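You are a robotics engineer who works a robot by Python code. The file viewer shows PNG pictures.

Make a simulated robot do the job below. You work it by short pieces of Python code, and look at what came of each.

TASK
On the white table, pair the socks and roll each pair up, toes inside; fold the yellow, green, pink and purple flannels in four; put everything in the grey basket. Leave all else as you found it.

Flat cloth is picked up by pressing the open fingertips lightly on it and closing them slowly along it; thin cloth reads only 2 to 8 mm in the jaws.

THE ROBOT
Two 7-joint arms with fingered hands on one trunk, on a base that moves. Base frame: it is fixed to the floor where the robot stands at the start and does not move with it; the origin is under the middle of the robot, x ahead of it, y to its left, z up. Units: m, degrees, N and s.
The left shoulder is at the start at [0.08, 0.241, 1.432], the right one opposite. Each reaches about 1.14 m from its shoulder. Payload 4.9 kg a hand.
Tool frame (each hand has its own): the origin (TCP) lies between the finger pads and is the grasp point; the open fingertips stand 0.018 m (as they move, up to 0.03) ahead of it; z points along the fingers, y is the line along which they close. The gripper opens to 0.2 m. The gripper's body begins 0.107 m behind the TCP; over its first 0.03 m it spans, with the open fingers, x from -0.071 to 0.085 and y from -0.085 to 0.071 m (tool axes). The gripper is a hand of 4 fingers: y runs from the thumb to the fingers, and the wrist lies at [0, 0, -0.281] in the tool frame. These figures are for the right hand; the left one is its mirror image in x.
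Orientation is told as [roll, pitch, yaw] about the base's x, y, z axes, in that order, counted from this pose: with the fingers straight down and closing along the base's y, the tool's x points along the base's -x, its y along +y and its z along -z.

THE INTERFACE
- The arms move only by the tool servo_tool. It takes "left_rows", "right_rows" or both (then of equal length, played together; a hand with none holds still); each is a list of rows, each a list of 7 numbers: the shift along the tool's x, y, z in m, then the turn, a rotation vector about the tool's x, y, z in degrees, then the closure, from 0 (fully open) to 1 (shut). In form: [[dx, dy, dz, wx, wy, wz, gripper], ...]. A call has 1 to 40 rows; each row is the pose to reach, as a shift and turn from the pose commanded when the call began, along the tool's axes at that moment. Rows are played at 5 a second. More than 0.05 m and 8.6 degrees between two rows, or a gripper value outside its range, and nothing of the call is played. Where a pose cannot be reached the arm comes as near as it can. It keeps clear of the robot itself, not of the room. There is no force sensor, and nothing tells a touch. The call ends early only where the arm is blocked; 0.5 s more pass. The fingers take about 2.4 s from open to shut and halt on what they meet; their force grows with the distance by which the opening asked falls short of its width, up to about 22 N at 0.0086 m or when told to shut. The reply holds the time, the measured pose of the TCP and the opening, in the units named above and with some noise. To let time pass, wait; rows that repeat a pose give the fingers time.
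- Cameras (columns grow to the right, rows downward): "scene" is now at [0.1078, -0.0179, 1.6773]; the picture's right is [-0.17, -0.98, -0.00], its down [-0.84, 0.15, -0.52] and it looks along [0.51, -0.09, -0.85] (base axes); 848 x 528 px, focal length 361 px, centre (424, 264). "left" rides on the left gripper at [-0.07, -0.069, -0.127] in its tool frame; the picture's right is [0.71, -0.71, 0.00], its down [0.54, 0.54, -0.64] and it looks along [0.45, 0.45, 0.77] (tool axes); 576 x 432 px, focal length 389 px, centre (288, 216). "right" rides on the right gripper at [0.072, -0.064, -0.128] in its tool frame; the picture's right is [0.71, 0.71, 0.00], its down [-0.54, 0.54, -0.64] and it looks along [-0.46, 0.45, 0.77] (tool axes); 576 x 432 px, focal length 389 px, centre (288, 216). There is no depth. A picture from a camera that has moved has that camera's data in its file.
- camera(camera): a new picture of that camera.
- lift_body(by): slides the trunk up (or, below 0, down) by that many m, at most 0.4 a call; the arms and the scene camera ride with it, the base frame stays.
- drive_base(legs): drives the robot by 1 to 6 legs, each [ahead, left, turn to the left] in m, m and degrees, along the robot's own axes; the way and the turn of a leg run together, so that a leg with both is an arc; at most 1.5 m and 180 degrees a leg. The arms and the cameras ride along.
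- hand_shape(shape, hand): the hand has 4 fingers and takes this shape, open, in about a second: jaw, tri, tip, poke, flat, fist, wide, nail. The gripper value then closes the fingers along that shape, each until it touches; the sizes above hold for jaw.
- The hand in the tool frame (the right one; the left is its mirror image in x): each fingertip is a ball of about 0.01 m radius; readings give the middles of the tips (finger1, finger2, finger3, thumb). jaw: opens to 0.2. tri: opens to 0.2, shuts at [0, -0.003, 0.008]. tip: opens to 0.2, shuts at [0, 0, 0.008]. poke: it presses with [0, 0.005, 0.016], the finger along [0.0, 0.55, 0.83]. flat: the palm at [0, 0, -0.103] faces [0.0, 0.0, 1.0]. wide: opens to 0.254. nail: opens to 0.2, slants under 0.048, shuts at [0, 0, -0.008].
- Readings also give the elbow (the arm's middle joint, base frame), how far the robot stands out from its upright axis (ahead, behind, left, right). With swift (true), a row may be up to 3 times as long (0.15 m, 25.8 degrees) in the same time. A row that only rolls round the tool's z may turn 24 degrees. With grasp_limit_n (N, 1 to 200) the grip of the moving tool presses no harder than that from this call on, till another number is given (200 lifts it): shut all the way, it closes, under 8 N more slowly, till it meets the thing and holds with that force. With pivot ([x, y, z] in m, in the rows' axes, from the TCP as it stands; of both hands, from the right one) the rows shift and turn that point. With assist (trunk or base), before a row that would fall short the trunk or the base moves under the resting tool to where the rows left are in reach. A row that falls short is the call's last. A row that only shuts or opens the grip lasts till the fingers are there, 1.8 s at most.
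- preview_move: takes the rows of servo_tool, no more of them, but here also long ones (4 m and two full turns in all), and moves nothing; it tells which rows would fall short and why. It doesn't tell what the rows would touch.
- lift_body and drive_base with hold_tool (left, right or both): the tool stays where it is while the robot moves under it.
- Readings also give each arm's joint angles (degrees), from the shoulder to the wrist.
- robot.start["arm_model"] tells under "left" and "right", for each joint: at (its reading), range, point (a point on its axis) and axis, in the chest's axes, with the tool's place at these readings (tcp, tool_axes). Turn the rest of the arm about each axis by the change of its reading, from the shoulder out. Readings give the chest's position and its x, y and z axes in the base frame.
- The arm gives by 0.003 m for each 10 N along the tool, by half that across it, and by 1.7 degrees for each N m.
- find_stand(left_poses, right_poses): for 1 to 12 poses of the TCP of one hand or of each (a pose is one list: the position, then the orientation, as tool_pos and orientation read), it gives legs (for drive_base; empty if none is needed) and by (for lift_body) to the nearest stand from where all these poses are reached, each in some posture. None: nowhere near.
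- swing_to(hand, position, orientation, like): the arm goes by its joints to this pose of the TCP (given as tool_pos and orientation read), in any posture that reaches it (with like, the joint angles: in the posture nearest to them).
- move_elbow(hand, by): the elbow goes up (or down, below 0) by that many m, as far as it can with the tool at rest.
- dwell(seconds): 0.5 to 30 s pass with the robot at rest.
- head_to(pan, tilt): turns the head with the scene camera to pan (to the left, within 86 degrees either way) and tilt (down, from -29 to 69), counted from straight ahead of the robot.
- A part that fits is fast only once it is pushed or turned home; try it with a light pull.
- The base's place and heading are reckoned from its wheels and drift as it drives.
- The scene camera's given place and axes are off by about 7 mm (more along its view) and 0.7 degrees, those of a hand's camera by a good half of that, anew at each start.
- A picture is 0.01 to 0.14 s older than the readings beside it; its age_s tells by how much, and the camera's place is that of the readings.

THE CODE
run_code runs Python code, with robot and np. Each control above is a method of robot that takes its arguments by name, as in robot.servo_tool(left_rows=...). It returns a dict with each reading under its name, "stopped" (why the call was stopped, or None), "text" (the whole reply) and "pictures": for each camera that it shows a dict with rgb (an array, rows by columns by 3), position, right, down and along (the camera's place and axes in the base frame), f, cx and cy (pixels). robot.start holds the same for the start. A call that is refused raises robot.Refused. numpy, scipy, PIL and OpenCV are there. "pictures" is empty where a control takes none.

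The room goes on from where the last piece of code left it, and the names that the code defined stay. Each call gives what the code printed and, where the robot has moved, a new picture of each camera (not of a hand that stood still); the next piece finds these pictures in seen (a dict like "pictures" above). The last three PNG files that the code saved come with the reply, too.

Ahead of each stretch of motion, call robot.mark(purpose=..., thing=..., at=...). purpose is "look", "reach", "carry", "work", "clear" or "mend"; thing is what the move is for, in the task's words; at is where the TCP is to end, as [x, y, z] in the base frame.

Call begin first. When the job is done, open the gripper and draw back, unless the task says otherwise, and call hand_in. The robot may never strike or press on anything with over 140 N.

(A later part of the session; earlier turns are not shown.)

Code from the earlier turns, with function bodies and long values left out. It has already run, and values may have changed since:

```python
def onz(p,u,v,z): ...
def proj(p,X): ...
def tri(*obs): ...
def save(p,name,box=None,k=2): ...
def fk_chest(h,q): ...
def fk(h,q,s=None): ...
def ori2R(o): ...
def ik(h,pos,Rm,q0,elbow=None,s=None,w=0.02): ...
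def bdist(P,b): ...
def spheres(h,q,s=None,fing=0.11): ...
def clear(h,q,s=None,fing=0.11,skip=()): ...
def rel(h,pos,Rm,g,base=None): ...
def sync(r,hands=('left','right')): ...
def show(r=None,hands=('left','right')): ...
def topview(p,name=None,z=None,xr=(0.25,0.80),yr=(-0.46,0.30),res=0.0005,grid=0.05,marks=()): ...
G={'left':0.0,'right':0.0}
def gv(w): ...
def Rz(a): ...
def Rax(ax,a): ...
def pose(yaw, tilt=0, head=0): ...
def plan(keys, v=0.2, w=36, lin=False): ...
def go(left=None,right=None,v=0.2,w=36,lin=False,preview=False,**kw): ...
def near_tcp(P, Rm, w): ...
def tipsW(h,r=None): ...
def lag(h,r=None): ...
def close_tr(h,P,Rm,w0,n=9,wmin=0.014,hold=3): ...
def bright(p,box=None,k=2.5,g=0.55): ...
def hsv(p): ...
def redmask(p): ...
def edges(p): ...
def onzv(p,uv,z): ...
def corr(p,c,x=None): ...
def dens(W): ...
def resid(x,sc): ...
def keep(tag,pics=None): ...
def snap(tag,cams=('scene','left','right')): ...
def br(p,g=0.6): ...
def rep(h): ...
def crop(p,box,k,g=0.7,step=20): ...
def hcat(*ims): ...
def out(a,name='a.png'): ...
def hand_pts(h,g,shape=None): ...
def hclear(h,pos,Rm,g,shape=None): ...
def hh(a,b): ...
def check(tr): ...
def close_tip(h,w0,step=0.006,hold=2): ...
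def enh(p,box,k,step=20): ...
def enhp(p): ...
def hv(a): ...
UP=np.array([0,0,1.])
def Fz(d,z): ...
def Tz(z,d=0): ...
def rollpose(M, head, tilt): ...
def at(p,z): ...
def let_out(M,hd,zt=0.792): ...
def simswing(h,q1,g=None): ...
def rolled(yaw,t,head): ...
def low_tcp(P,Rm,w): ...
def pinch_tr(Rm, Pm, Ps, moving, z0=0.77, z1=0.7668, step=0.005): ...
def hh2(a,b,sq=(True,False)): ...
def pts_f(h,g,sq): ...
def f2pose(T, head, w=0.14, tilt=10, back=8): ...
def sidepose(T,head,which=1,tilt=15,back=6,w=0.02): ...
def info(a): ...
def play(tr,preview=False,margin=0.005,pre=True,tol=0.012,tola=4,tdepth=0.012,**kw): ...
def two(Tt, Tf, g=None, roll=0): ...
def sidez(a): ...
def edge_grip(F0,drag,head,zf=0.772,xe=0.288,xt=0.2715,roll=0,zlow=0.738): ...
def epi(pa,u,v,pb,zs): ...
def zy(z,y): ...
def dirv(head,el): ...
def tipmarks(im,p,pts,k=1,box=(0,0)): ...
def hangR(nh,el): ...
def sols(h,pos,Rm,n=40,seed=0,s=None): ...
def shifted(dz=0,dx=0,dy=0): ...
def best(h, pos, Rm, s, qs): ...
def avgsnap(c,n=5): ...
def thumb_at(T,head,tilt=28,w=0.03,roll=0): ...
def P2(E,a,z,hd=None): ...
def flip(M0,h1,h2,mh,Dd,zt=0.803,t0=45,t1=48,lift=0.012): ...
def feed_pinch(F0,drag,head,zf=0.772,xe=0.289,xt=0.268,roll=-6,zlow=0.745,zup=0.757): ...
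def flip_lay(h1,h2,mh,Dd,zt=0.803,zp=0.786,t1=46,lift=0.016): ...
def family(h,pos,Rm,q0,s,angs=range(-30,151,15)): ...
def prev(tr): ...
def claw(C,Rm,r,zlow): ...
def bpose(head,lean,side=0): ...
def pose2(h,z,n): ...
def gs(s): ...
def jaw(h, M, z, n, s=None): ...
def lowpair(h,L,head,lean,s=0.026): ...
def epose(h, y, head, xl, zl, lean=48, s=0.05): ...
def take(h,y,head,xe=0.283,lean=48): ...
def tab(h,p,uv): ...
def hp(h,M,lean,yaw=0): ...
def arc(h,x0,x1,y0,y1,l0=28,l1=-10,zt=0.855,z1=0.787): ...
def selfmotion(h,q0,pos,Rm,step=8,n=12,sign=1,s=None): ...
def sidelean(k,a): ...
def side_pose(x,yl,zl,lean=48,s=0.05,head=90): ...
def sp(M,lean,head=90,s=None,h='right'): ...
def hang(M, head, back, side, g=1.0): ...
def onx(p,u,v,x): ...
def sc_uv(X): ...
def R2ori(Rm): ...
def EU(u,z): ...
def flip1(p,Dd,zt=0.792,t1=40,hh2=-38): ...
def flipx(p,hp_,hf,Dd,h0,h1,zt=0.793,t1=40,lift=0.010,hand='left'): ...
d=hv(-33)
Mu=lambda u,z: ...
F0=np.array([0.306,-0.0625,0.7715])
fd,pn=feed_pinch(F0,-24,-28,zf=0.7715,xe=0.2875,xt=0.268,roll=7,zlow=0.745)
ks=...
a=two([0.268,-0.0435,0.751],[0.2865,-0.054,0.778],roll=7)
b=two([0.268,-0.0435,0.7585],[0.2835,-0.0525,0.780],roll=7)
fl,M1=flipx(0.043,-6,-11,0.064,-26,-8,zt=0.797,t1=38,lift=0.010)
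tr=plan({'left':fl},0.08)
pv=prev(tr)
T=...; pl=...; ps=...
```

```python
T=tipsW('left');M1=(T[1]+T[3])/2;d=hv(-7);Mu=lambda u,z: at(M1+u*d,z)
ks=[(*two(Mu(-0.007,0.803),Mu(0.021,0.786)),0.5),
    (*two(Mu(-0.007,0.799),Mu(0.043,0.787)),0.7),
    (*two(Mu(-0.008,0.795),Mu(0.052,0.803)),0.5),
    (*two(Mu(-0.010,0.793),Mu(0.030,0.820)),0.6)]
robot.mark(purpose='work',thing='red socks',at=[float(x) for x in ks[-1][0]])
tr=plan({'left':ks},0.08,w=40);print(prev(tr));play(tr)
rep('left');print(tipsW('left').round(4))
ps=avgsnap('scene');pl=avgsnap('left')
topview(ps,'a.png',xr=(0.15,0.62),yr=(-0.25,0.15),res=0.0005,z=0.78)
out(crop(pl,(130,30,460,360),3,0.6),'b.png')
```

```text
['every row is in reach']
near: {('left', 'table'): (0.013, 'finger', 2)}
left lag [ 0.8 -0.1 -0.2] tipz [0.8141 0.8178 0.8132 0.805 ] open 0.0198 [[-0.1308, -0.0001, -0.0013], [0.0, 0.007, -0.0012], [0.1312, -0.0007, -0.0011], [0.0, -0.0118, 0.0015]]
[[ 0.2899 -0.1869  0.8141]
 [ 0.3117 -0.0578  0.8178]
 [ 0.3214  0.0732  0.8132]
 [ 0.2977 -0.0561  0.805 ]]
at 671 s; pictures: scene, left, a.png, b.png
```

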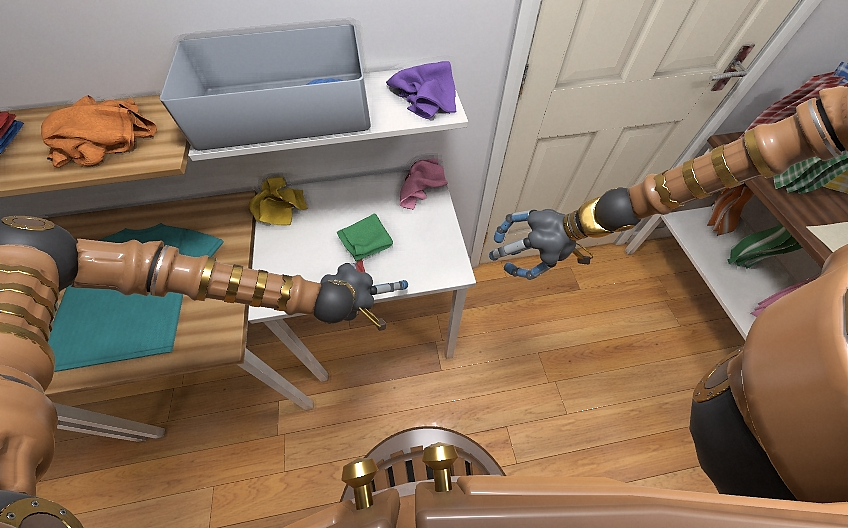

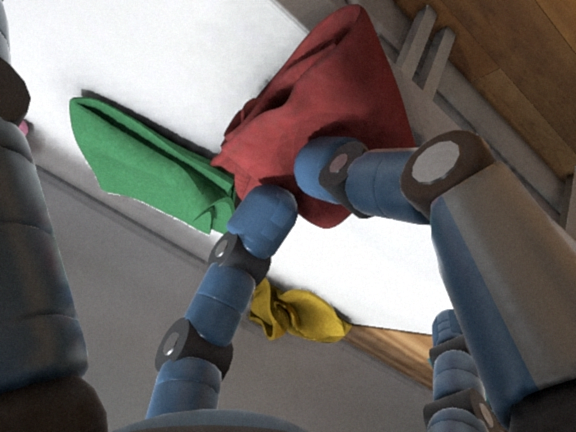

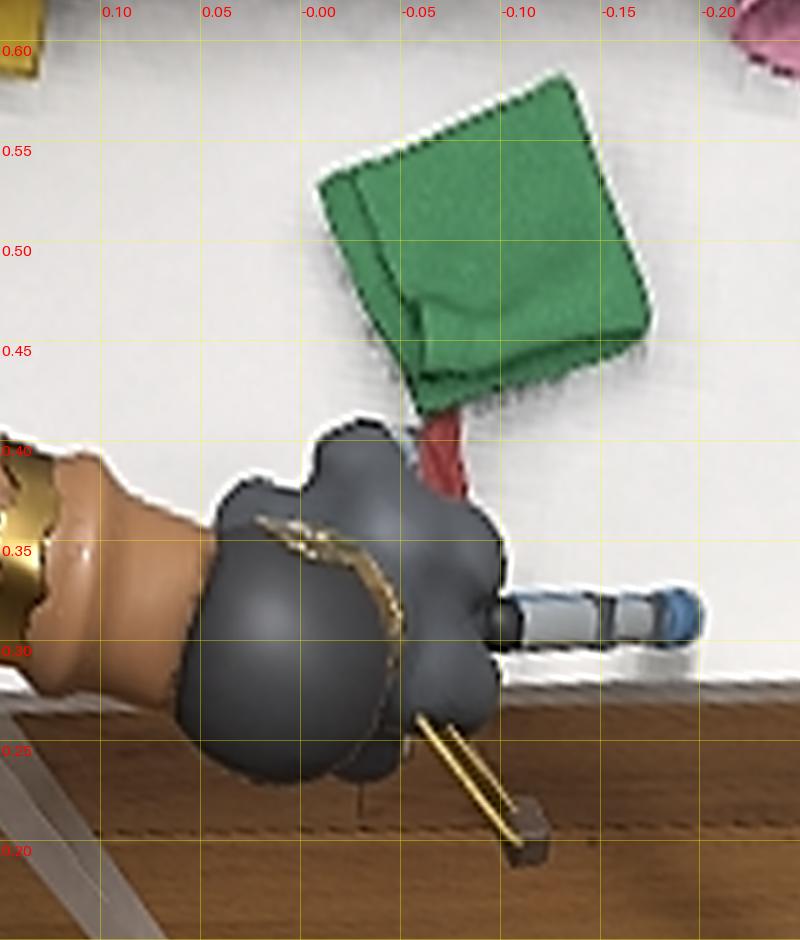

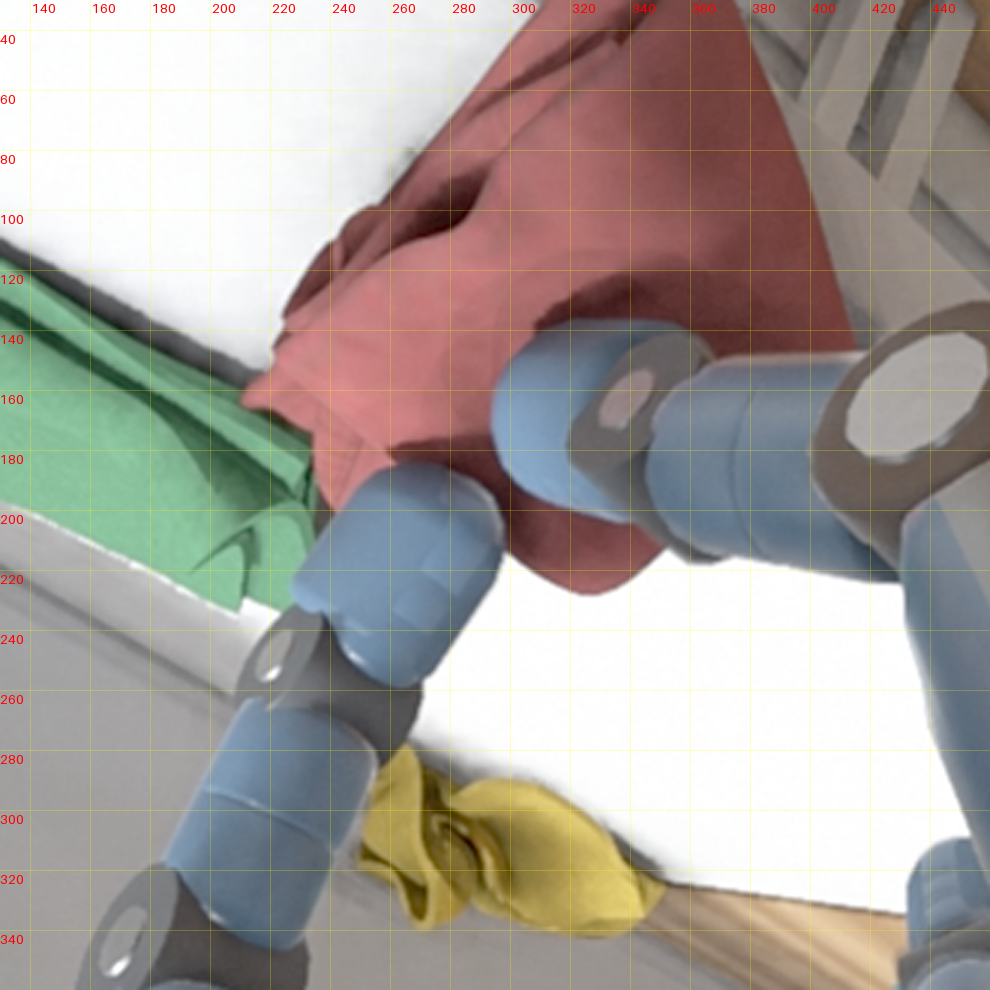

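```python
r=robot.camera(camera='left');print(r['text'][:1500]);print(G,r.get('left_fingertips'))
pl=avgsnap('left')
out(bright(pl,None,1.6,0.7),'b.png')
print(proj(pl,tipsW('left')).round(1))
for uv in[(355,5),(415,145),(328,228),(210,163),(222,135),(300,185)]:
    print(uv,[(z,onz(pl,*uv,z).round(3)[:2].tolist()) for z in(0.768,0.78,0.79)])
```

```text
taken
{'left': 0.8587014297597273, 'right': 0.7464466094067261} None
[[-63.3 -88.3]
 [279.3 206.6]
 [454.5 327.2]
 [312.  176.9]]
(355, 5) [(0.768, [0.257, -0.086]), (0.78, [0.248, -0.088]), (0.79, [0.241, -0.091])]
(415, 145) [(0.768, [0.285, -0.023]), (0.78, [0.273, -0.033]), (0.79, [0.263, -0.04])]
(328, 228) [(0.768, [0.404, 0.019]), (0.78, [0.379, 0.005]), (0.79, [0.359, -0.006])]
(210, 163) [(0.768, [0.429, -0.075]), (0.78, [0.401, -0.079]), (0.79, [0.378, -0.082])]
(222, 135) [(0.768, [0.384, -0.084]), (0.78, [0.361, -0.087]), (0.79, [0.342, -0.089])]
(300, 185) [(0.768, [0.376, -0.027]), (0.78, [0.355, -0.036]), (0.79, [0.336, -0.044])]
at 671 s; pictures: b.png
```

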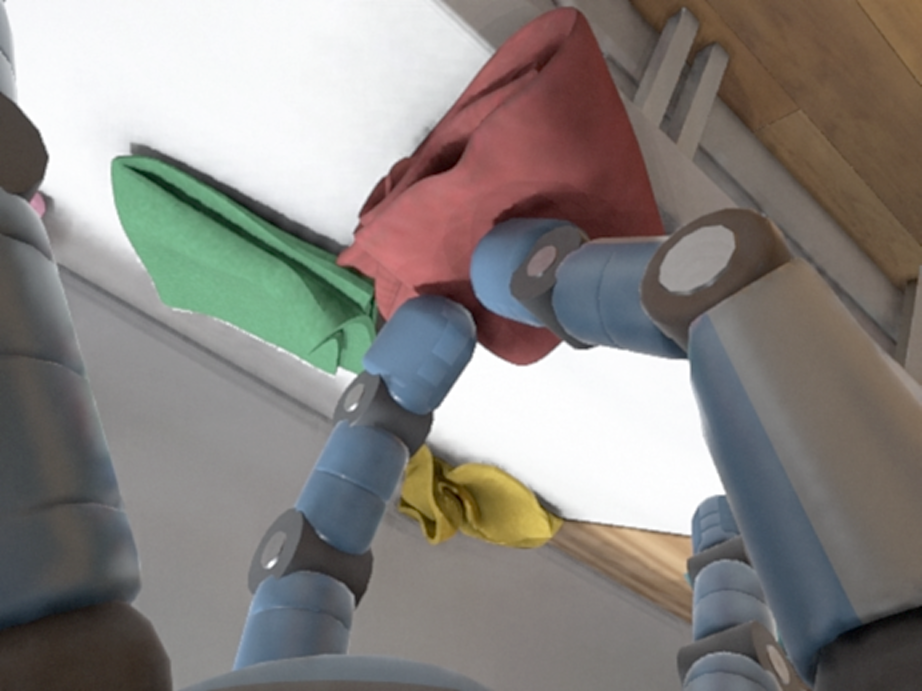

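```python
F0=np.array([0.317,-0.056,0.7725])
fd,pn=feed_pinch(F0,-6,-10,zf=0.7725,xe=0.288,xt=0.266,roll=3,zlow=0.742)
ks=[(*two([0.272,-0.052,0.797],[0.324,-0.058,0.808]),0.5),(*two([0.260,-0.048,0.797],F0+0.003*UP),0.7),(*two([0.240,-0.044,0.778],F0,roll=2),0.5),(*two([0.243,-0.044,0.752],F0,roll=3),0.5),(*two([0.250,-0.046,0.742],(F0+np.array([0.288,-0.053,0.7725]))/2,roll=3),0.5),(*two([0.264,-0.048,0.742],[0.289,-0.053,0.7725],roll=3),0.6)]
robot.mark(purpose='work',thing='red socks',at=[float(x) for x in ks[-1][0]])
tr=plan({'left':ks},0.08,w=40);pv=prev(tr);print(pv,len(tr['left']))
if pv==['every row is in reach']:
    play(tr)
    rep('left');print(tipsW('left').round(4))
    ps=avgsnap('scene');pl=avgsnap('left')
    topview(ps,'a.png',xr=(0.15,0.62),yr=(-0.25,0.15),res=0.0005,z=0.775)
    out(crop(pl,(130,30,460,360),3,0.6),'b.png')
```

```text
['every row is in reach'] 20
near: {('left', 'table'): (-0.009, 'side', 18)}
left lag [ 0.2  0.5 -0.3] tipz [0.7629 0.7833 0.7754 0.7388] open 0.038 [[-0.1408, 0.0004, -0.0088], [0.0002, 0.0345, 0.0084], [0.1457, -0.0004, -0.013], [0.0004, -0.0236, 0.0081]]
[[ 0.2421 -0.1874  0.7629]
 [ 0.2987 -0.0542  0.7833]
 [ 0.2832  0.0959  0.7754]
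 [ 0.2621 -0.0466  0.7388]]
at 677 s; pictures: scene, left, a.png, b.png
```

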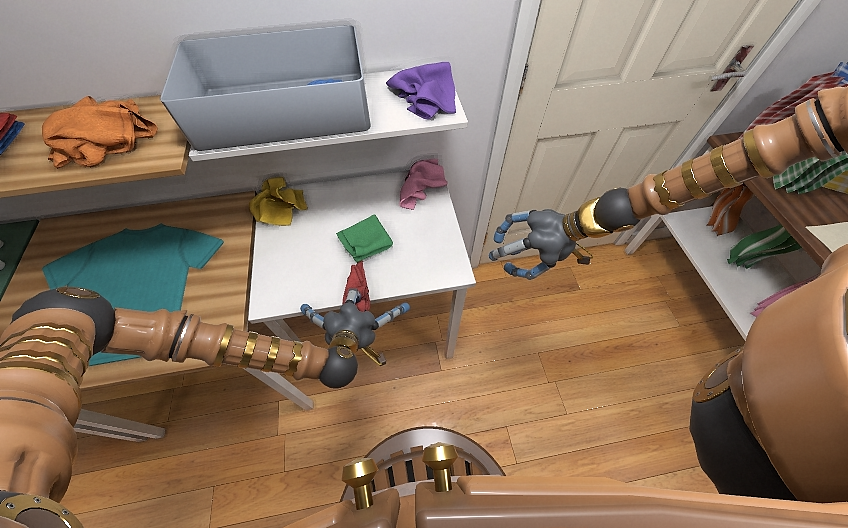

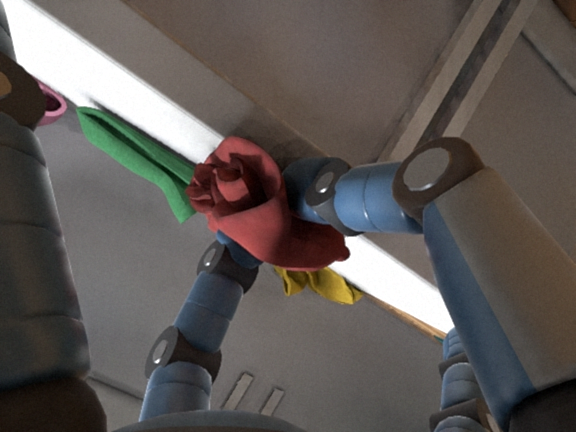

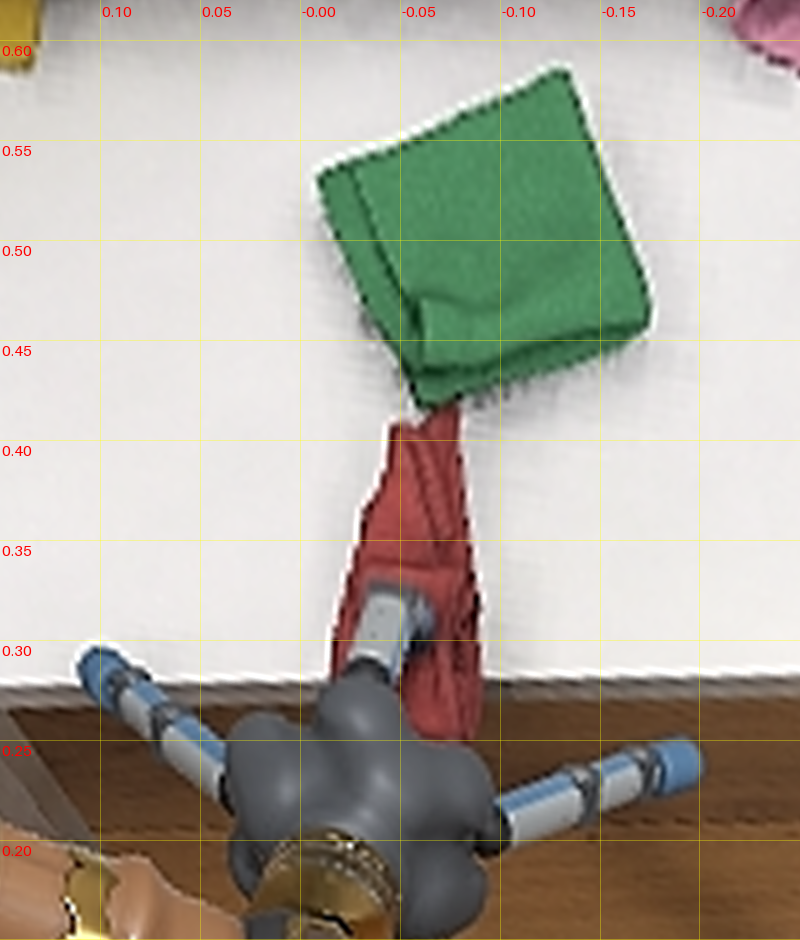

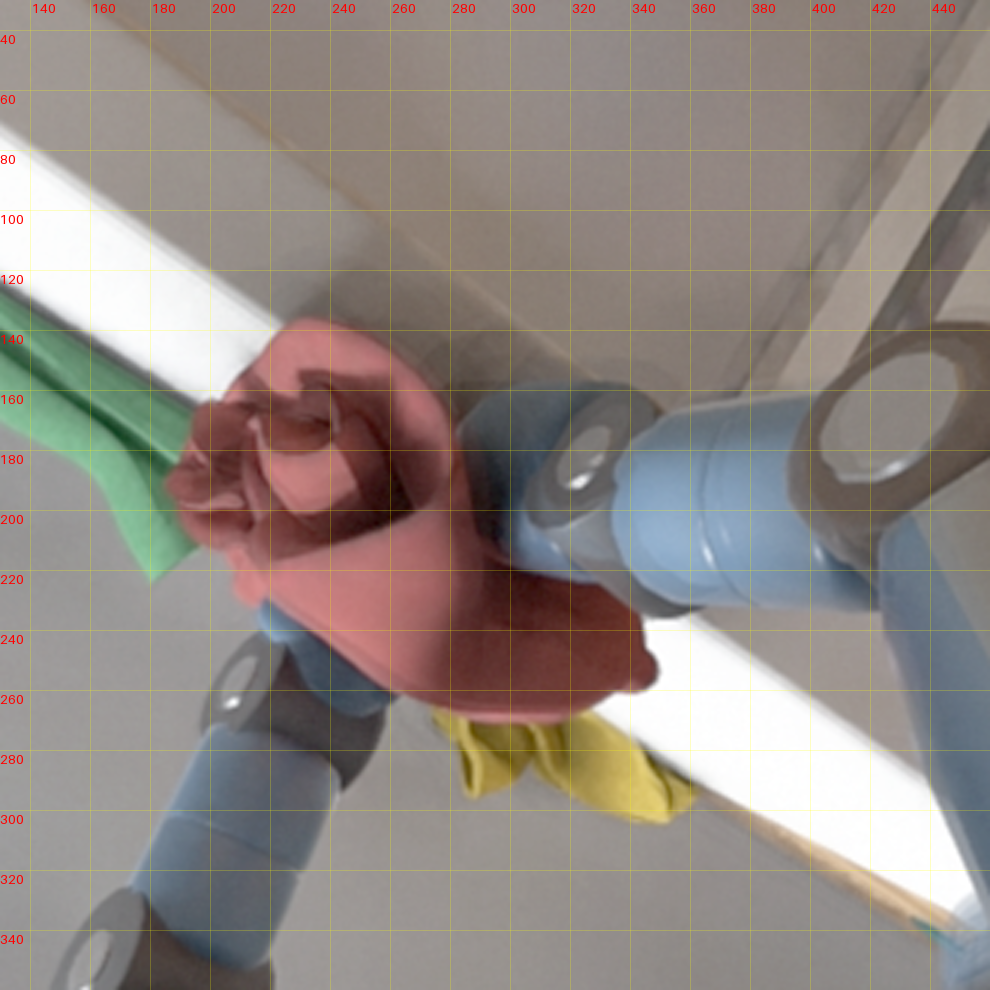

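```python
a=two([0.265,-0.047,0.751],[0.287,-0.053,0.778],roll=4)
b=two([0.267,-0.0475,0.7595],[0.2845,-0.052,0.782],roll=4)
robot.mark(purpose='work',thing='red socks',at=[float(x) for x in b[0]])
go(left=[(*a,0.5),(*b,0.5),(b[0],b[1],1.0,0.8)],v=0.08,w=40)
rep('left');T=tipsW('left');print(T.round(4),np.linalg.norm(T[1]-T[3]))
ps=avgsnap('scene');pl=avgsnap('left')
topview(ps,'a.png',xr=(0.15,0.62),yr=(-0.25,0.15),res=0.0005,z=0.78)
out(crop(pl,(130,30,460,360),3,0.6),'b.png')
```

```text
near: {('left', 'table'): (-0.006, 'side', 0)}
left lag [ 0.3  0.2 -0.6] tipz [0.767  0.7853 0.7755 0.7702] open 0.0191 [[-0.116, 0.0008, 0.0062], [0.0004, 0.0165, 0.0044], [0.1155, -0.0001, 0.007], [0.0, -0.0047, 0.002]]
[[ 0.2519 -0.163   0.767 ]
 [ 0.2833 -0.0513  0.7853]
 [ 0.2984  0.0636  0.7755]
 [ 0.2686 -0.048   0.7702]] 0.021339165869358634
at 679 s; pictures: scene, left, a.png, b.png
```

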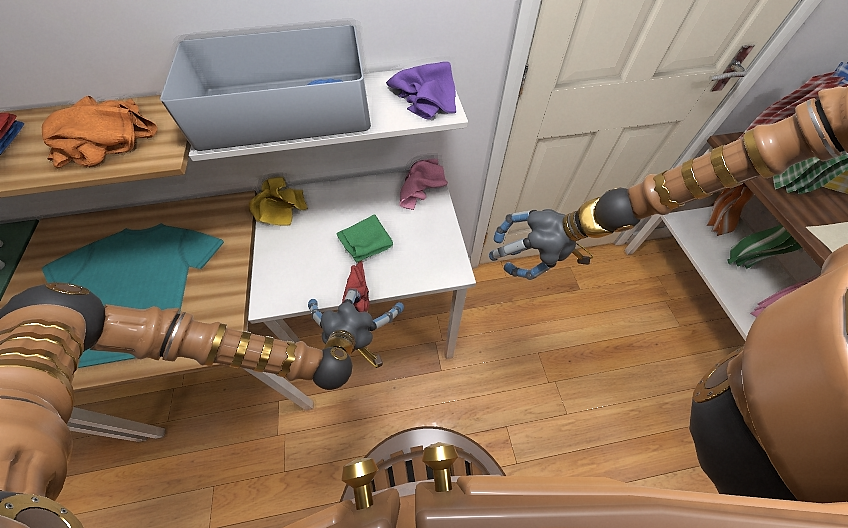

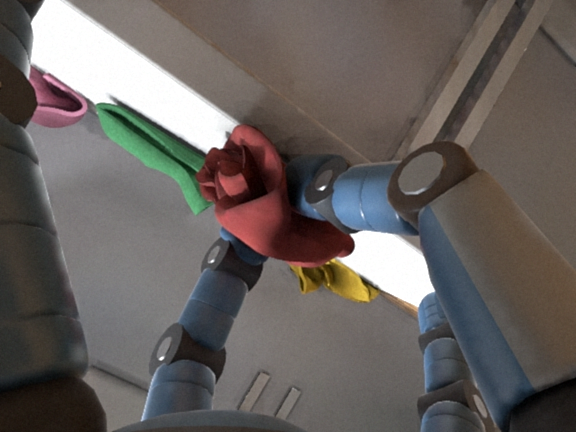

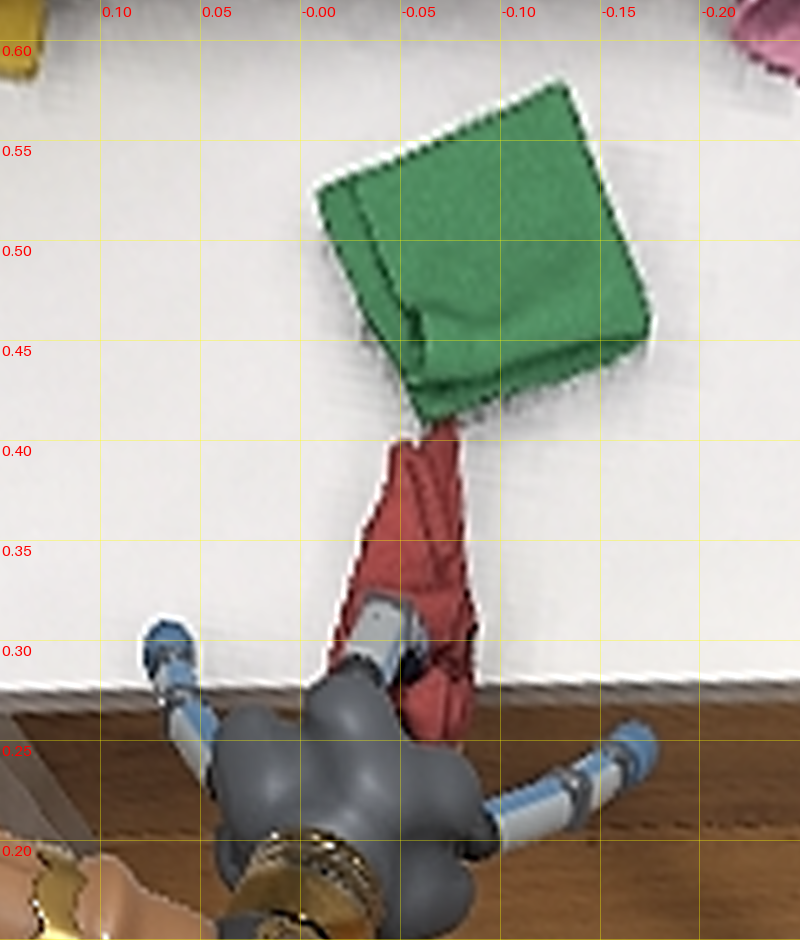

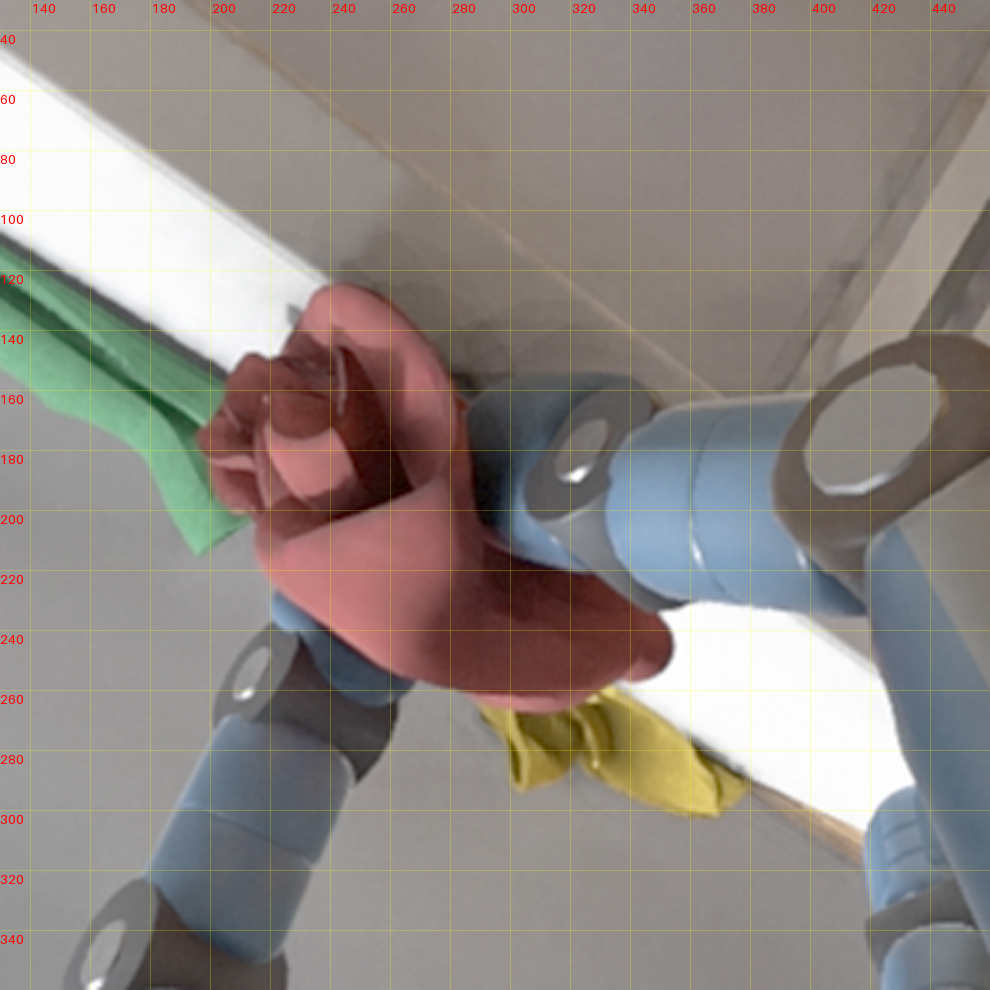

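```python
fl,M1=flipx(0.048,-4,-7,0.092,-10,-8,zt=0.799,t1=38,lift=0.020);print(M1)
robot.mark(purpose='work',thing='red socks',at=[float(x) for x in fl[-1][0]])
tr=plan({'left':fl},0.08);pv=prev(tr);print(pv)
if pv==['every row is in reach']:
    play(tr)
    rep('left');T=tipsW('left');print(T.round(4),np.linalg.norm(T[1]-T[3]))
    ps=avgsnap('scene');pl=avgsnap('left')
    topview(ps,'a.png',xr=(0.15,0.62),yr=(-0.25,0.15),res=0.0005,z=0.78)
    out(bright(pl,None,1.6,0.7),'b.png')
```

```text
[ 0.3194 -0.0575  0.7777]
['every row is in reach']
near: {('left', 'table'): (0.005, 'side', 0)}
left lag [-0.3  0.4 -0.4] tipz [0.7973 0.791  0.7967 0.803 ] open 0.0165 [[-0.116, 0.0008, 0.0062], [-0.0001, 0.014, 0.0037], [0.1159, 0.0003, 0.0068], [-0.0002, -0.0071, 0.0049]]
[[ 0.3031 -0.172   0.7973]
 [ 0.3309 -0.0588  0.791 ]
 [ 0.3342  0.0578  0.7967]
 [ 0.3136 -0.0565  0.803 ]] 0.021134332258200186
at 684 s; pictures: scene, left, a.png, b.png
```

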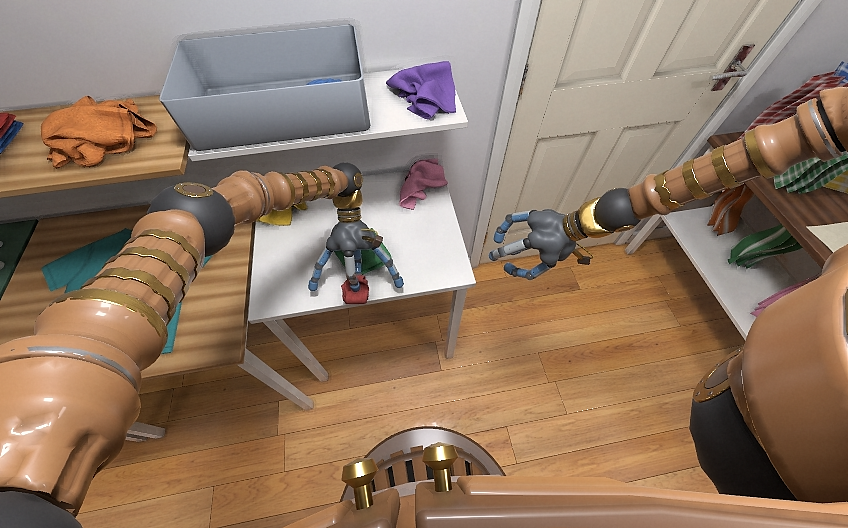

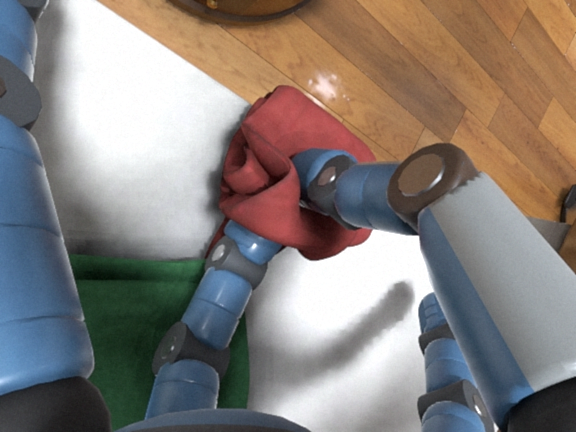

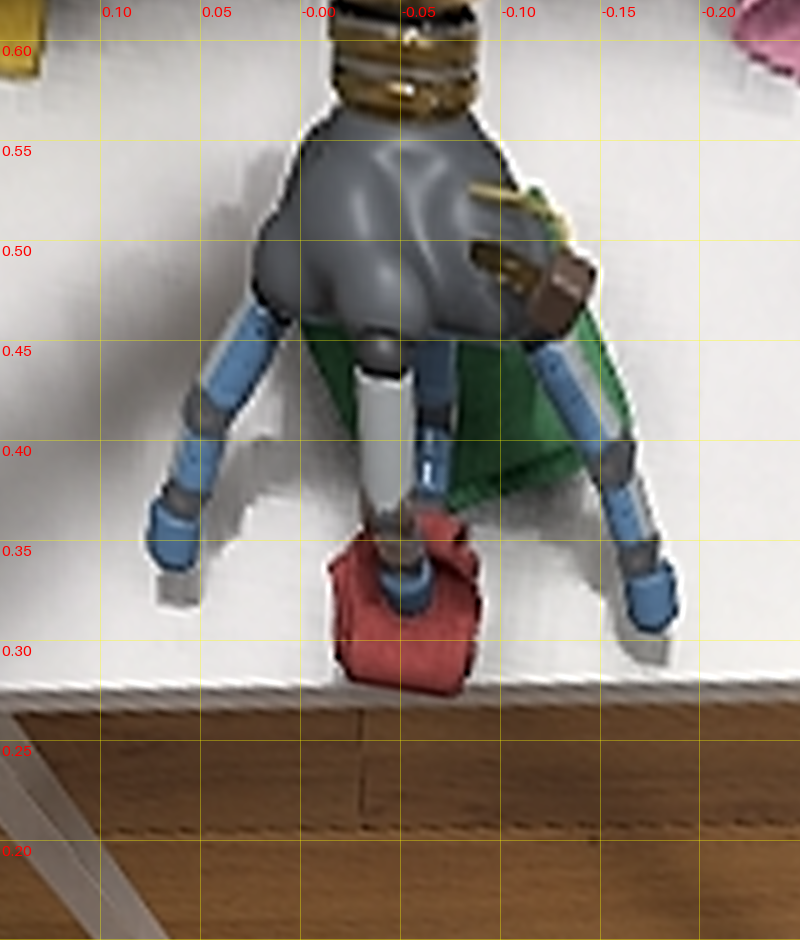

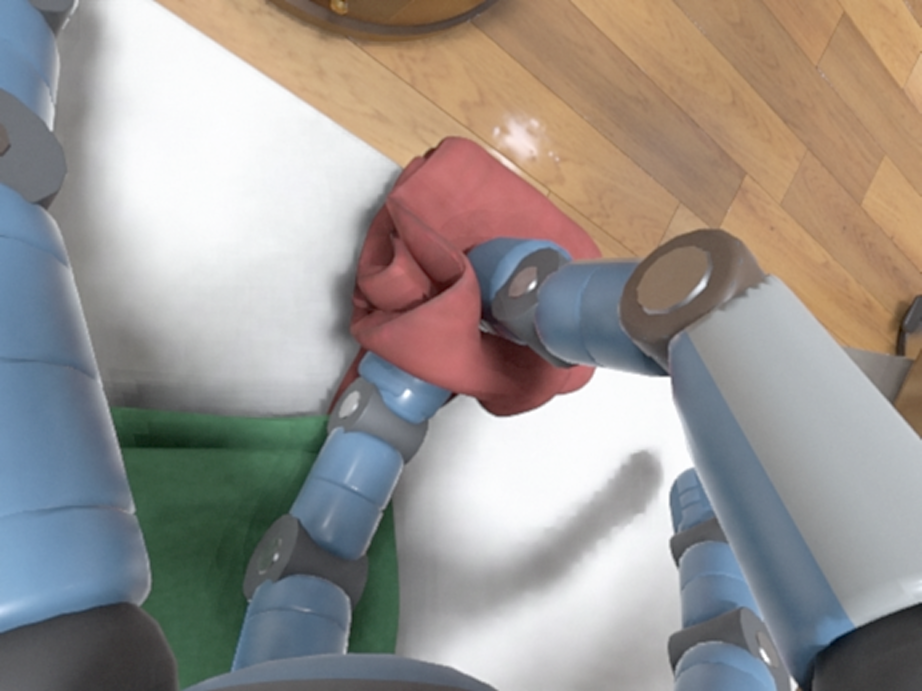

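```python
T=tipsW('left');M1=(T[1]+T[3])/2;d=hv(-7);Mu=lambda u,z: at(M1+u*d,z)
ks=[(*two(Mu(-0.009,0.805),Mu(0.020,0.789)),0.5),
    (*two(Mu(-0.010,0.802),Mu(0.040,0.796)),0.7),
    (*two(Mu(-0.016,0.801),Mu(0.040,0.815)),0.5),
    (*two(Mu(-0.046,0.812),Mu(0.010,0.825)),0.7)]
robot.mark(purpose='work',thing='red socks',at=[float(x) for x in ks[-1][0]])
tr=plan({'left':ks},0.08,w=40);print(prev(tr));play(tr)
rep('left');print(tipsW('left').round(4))
ps=avgsnap('scene');pl=avgsnap('left')
topview(ps,'a.png',xr=(0.15,0.62),yr=(-0.25,0.15),res=0.0005,z=0.78)
out(bright(pl,None,1.6,0.7),'b.png')
```

```text
['every row is in reach']
near: {('left', 'table'): (0.016, 'finger', 1)}
left lag [ 0.1  0.5 -0.7] tipz [0.8379 0.8235 0.8377 0.8114] open 0.038 [[-0.1461, 0.0, -0.0126], [-0.0005, 0.0281, 0.0088], [0.1463, 0.0, -0.0124], [0.0002, -0.0288, 0.0078]]
[[ 0.2813 -0.1993  0.8379]
 [ 0.3318 -0.059   0.8235]
 [ 0.3185  0.0907  0.8377]
 [ 0.2767 -0.0513  0.8114]]
at 688 s; pictures: scene, left, a.png, b.png
```

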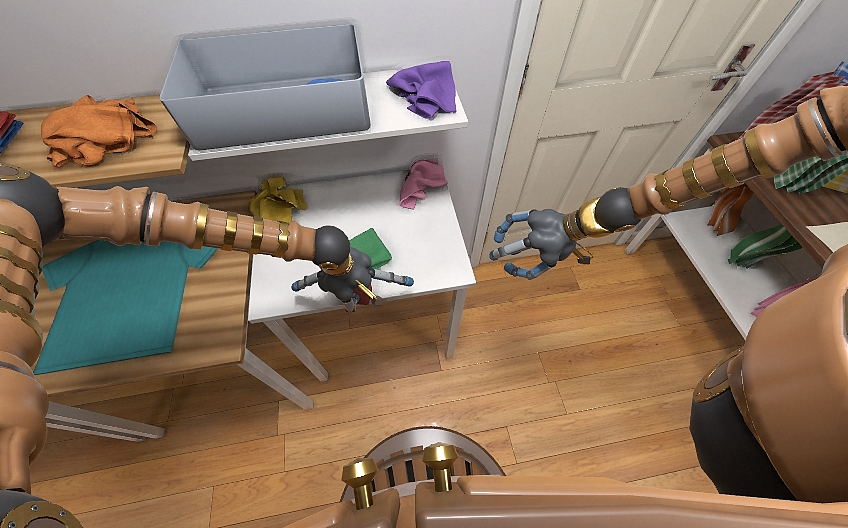

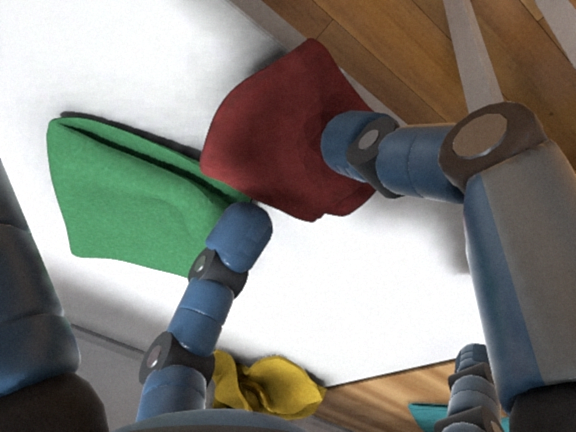

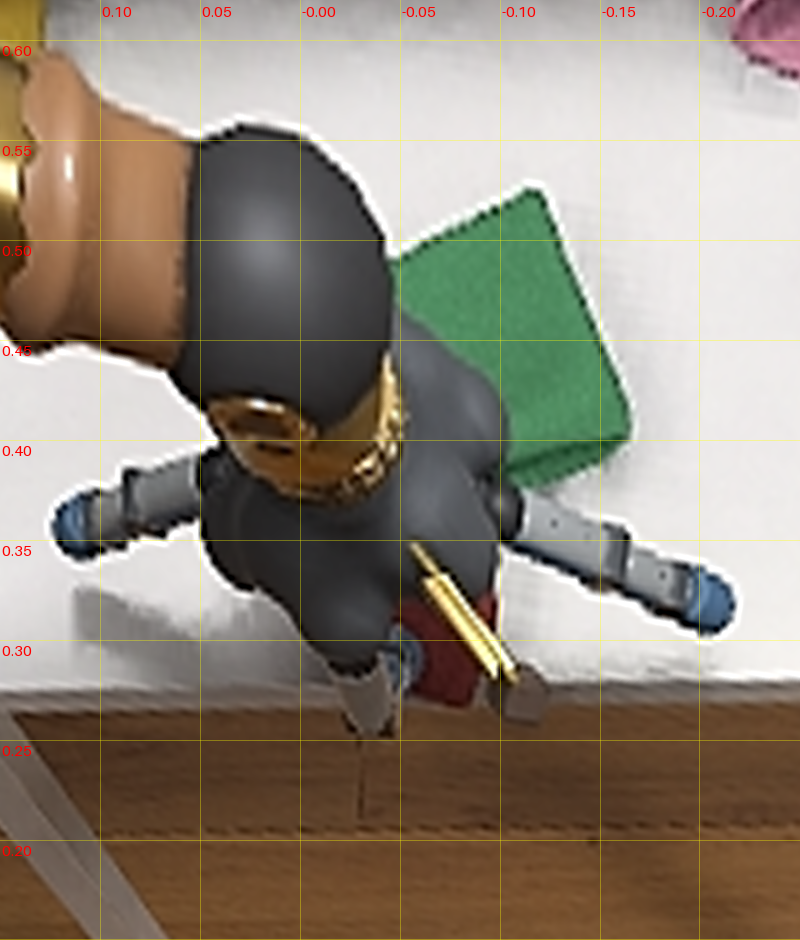

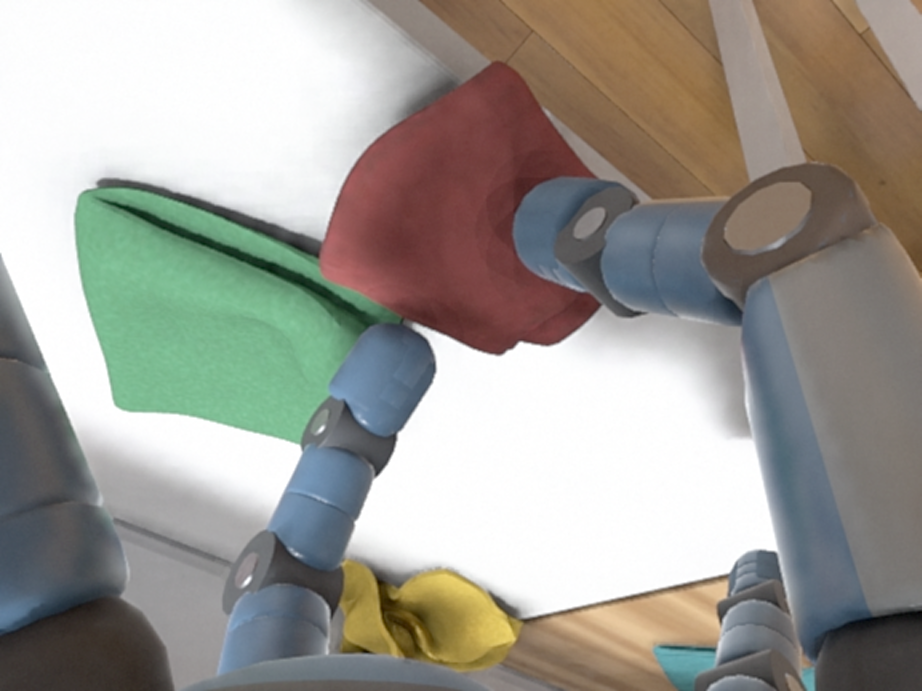

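```python
for uv in[(315,40),(203,168),(315,220),(345,213),(375,105)]:
    print(uv,[(z,onz(pl,*uv,z).round(3)[:2].tolist()) for z in(0.775,0.785,0.795)])
F0=np.array([0.309,-0.057,0.775]);F1=np.array([0.286,-0.054,0.775])
ks=[(*two([0.250,-0.049,0.803],at(F0+[0.002,0,0],0.800),roll=1),0.5),(*two([0.242,-0.048,0.780],F0,roll=2),0.6),(*two([0.242,-0.047,0.752],F0,roll=4),0.5),(*two([0.249,-0.048,0.742],(F0+F1)/2,roll=5),0.5),(*two([0.263,-0.050,0.742],F1,roll=5),0.6)]
robot.mark(purpose='work',thing='red socks',at=[float(x) for x in ks[-1][0]])
tr=plan({'left':ks},0.08,w=40);pv=prev(tr);print(pv,len(tr['left']))
if pv==['every row is in reach']:
    play(tr)
    rep('left');print(tipsW('left').round(4))
    ps=avgsnap('scene');pl=avgsnap('left')
    topview(ps,'a.png',xr=(0.15,0.62),yr=(-0.25,0.15),res=0.0005,z=0.78)
    out(crop(pl,(130,30,460,360),3,0.6),'b.png')
```

```text
(315, 40) [(0.775, [0.269, -0.079]), (0.785, [0.265, -0.081]), (0.795, [0.26, -0.083])]
(203, 168) [(0.775, [0.372, -0.08]), (0.785, [0.361, -0.082]), (0.795, [0.35, -0.084])]
(315, 220) [(0.775, [0.358, -0.004]), (0.785, [0.348, -0.011]), (0.795, [0.338, -0.018])]
(345, 213) [(0.775, [0.339, 0.004]), (0.785, [0.33, -0.003]), (0.795, [0.321, -0.011])]
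(375, 105) [(0.775, [0.274, -0.039]), (0.785, [0.269, -0.043]), (0.795, [0.264, -0.048])]
['every row is in reach'] 15
near: {('left', 'table'): (-0.006, 'side', 14)}
left lag [-0.2  0.9 -0. ] tipz [0.7626 0.7871 0.7766 0.7446] open 0.0422 [[-0.1448, 0.0001, -0.0122], [-0.0004, 0.0337, 0.006], [0.1444, -0.0001, -0.0104], [-0.0003, -0.0183, 0.0062]]
[[ 0.2433 -0.1939  0.7626]
 [ 0.2918 -0.0548  0.7871]
 [ 0.2738  0.0933  0.7766]
 [ 0.2624 -0.0495  0.7446]]
at 692 s; pictures: scene, left, a.png, b.png
```

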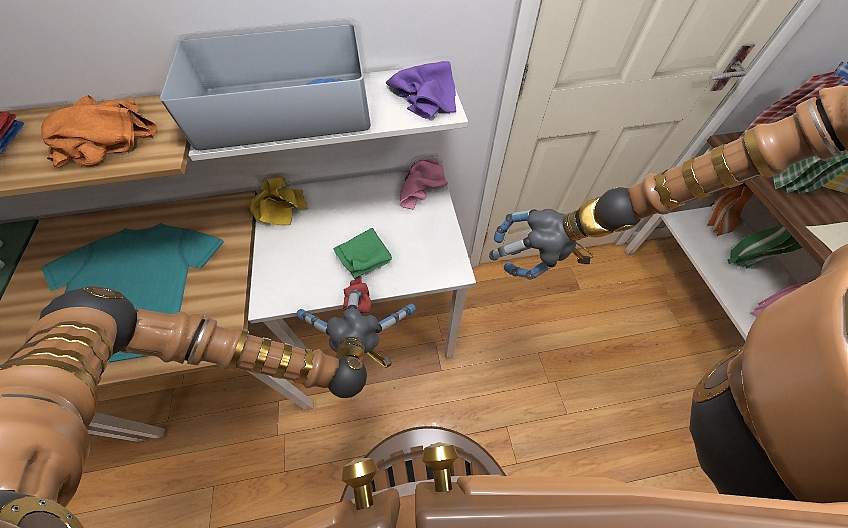

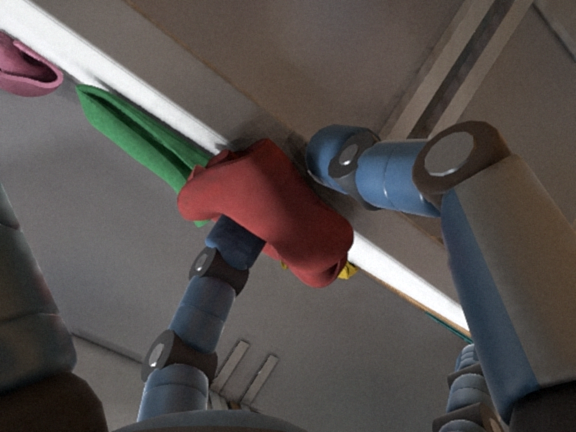

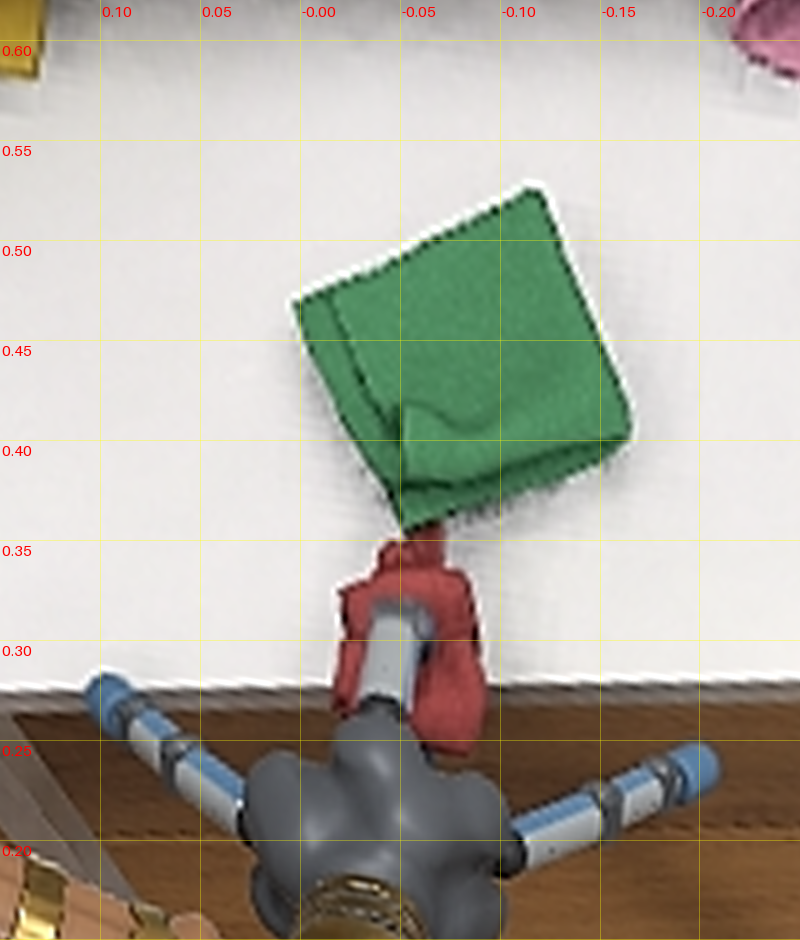

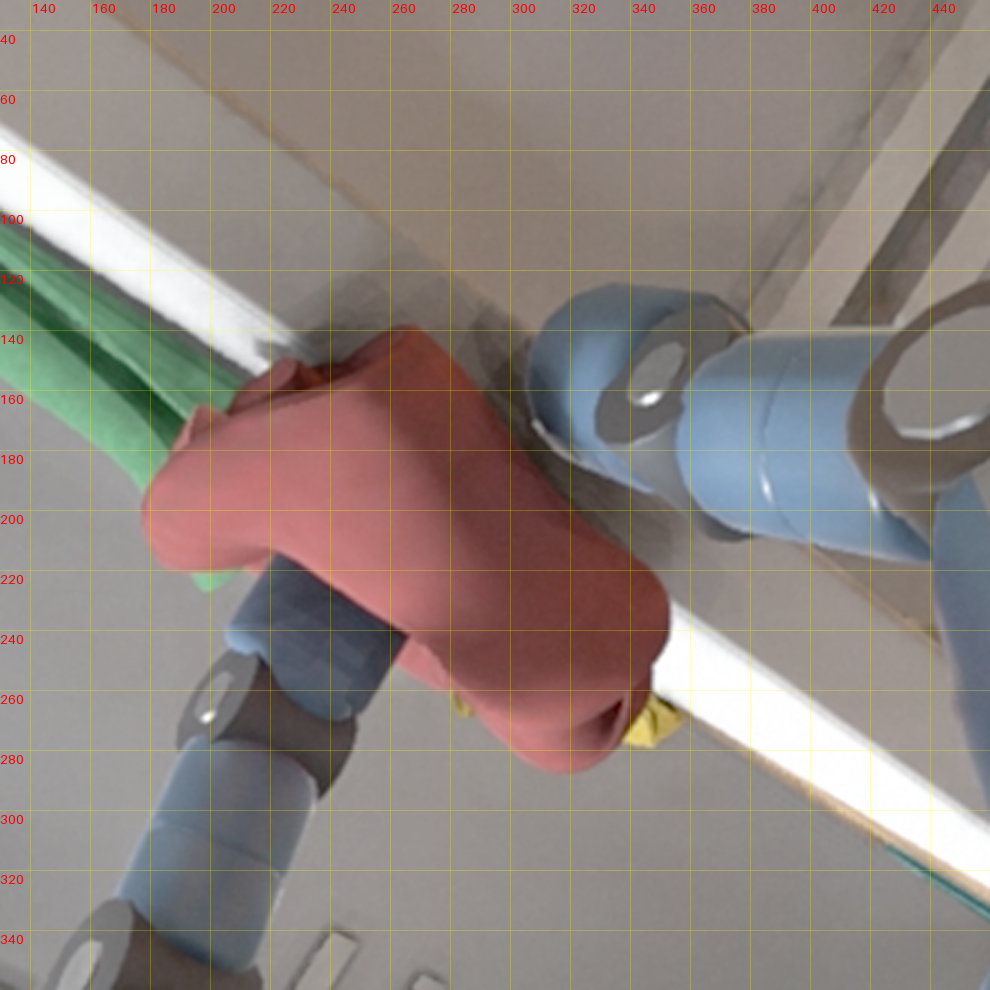

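```python
a=two([0.2655,-0.050,0.750],[0.286,-0.054,0.781],roll=5)
b=two([0.267,-0.050,0.760],[0.284,-0.054,0.784],roll=5)
robot.mark(purpose='work',thing='red socks',at=[float(x) for x in b[0]])
go(left=[(*a,0.5),(*b,0.5),(b[0],b[1],1.0,0.8)],v=0.08,w=40)
rep('left');T=tipsW('left');print(T.round(4),np.linalg.norm(T[1]-T[3]))
ps=avgsnap('scene');pl=avgsnap('left')
topview(ps,'a.png',xr=(0.15,0.62),yr=(-0.25,0.15),res=0.0005,z=0.775)
out(crop(pl,(130,30,460,360),3,0.6),'b.png')
```

```text
near: {('left', 'table'): (-0.004, 'side', 0)}
left lag [-0.3  0.1 -0.7] tipz [0.7666 0.7878 0.7781 0.7655] open 0.0234 [[-0.1159, -0.0003, 0.0056], [0.0002, 0.0181, 0.0049], [0.1158, 0.0001, 0.0066], [-0.0003, -0.0104, 0.0035]]
[[ 0.2546 -0.1659  0.7666]
 [ 0.2831 -0.0538  0.7878]
 [ 0.2927  0.0624  0.7781]
 [ 0.2656 -0.0504  0.7655]] 0.028538745592614927
at 694 s; pictures: scene, left, a.png, b.png
```

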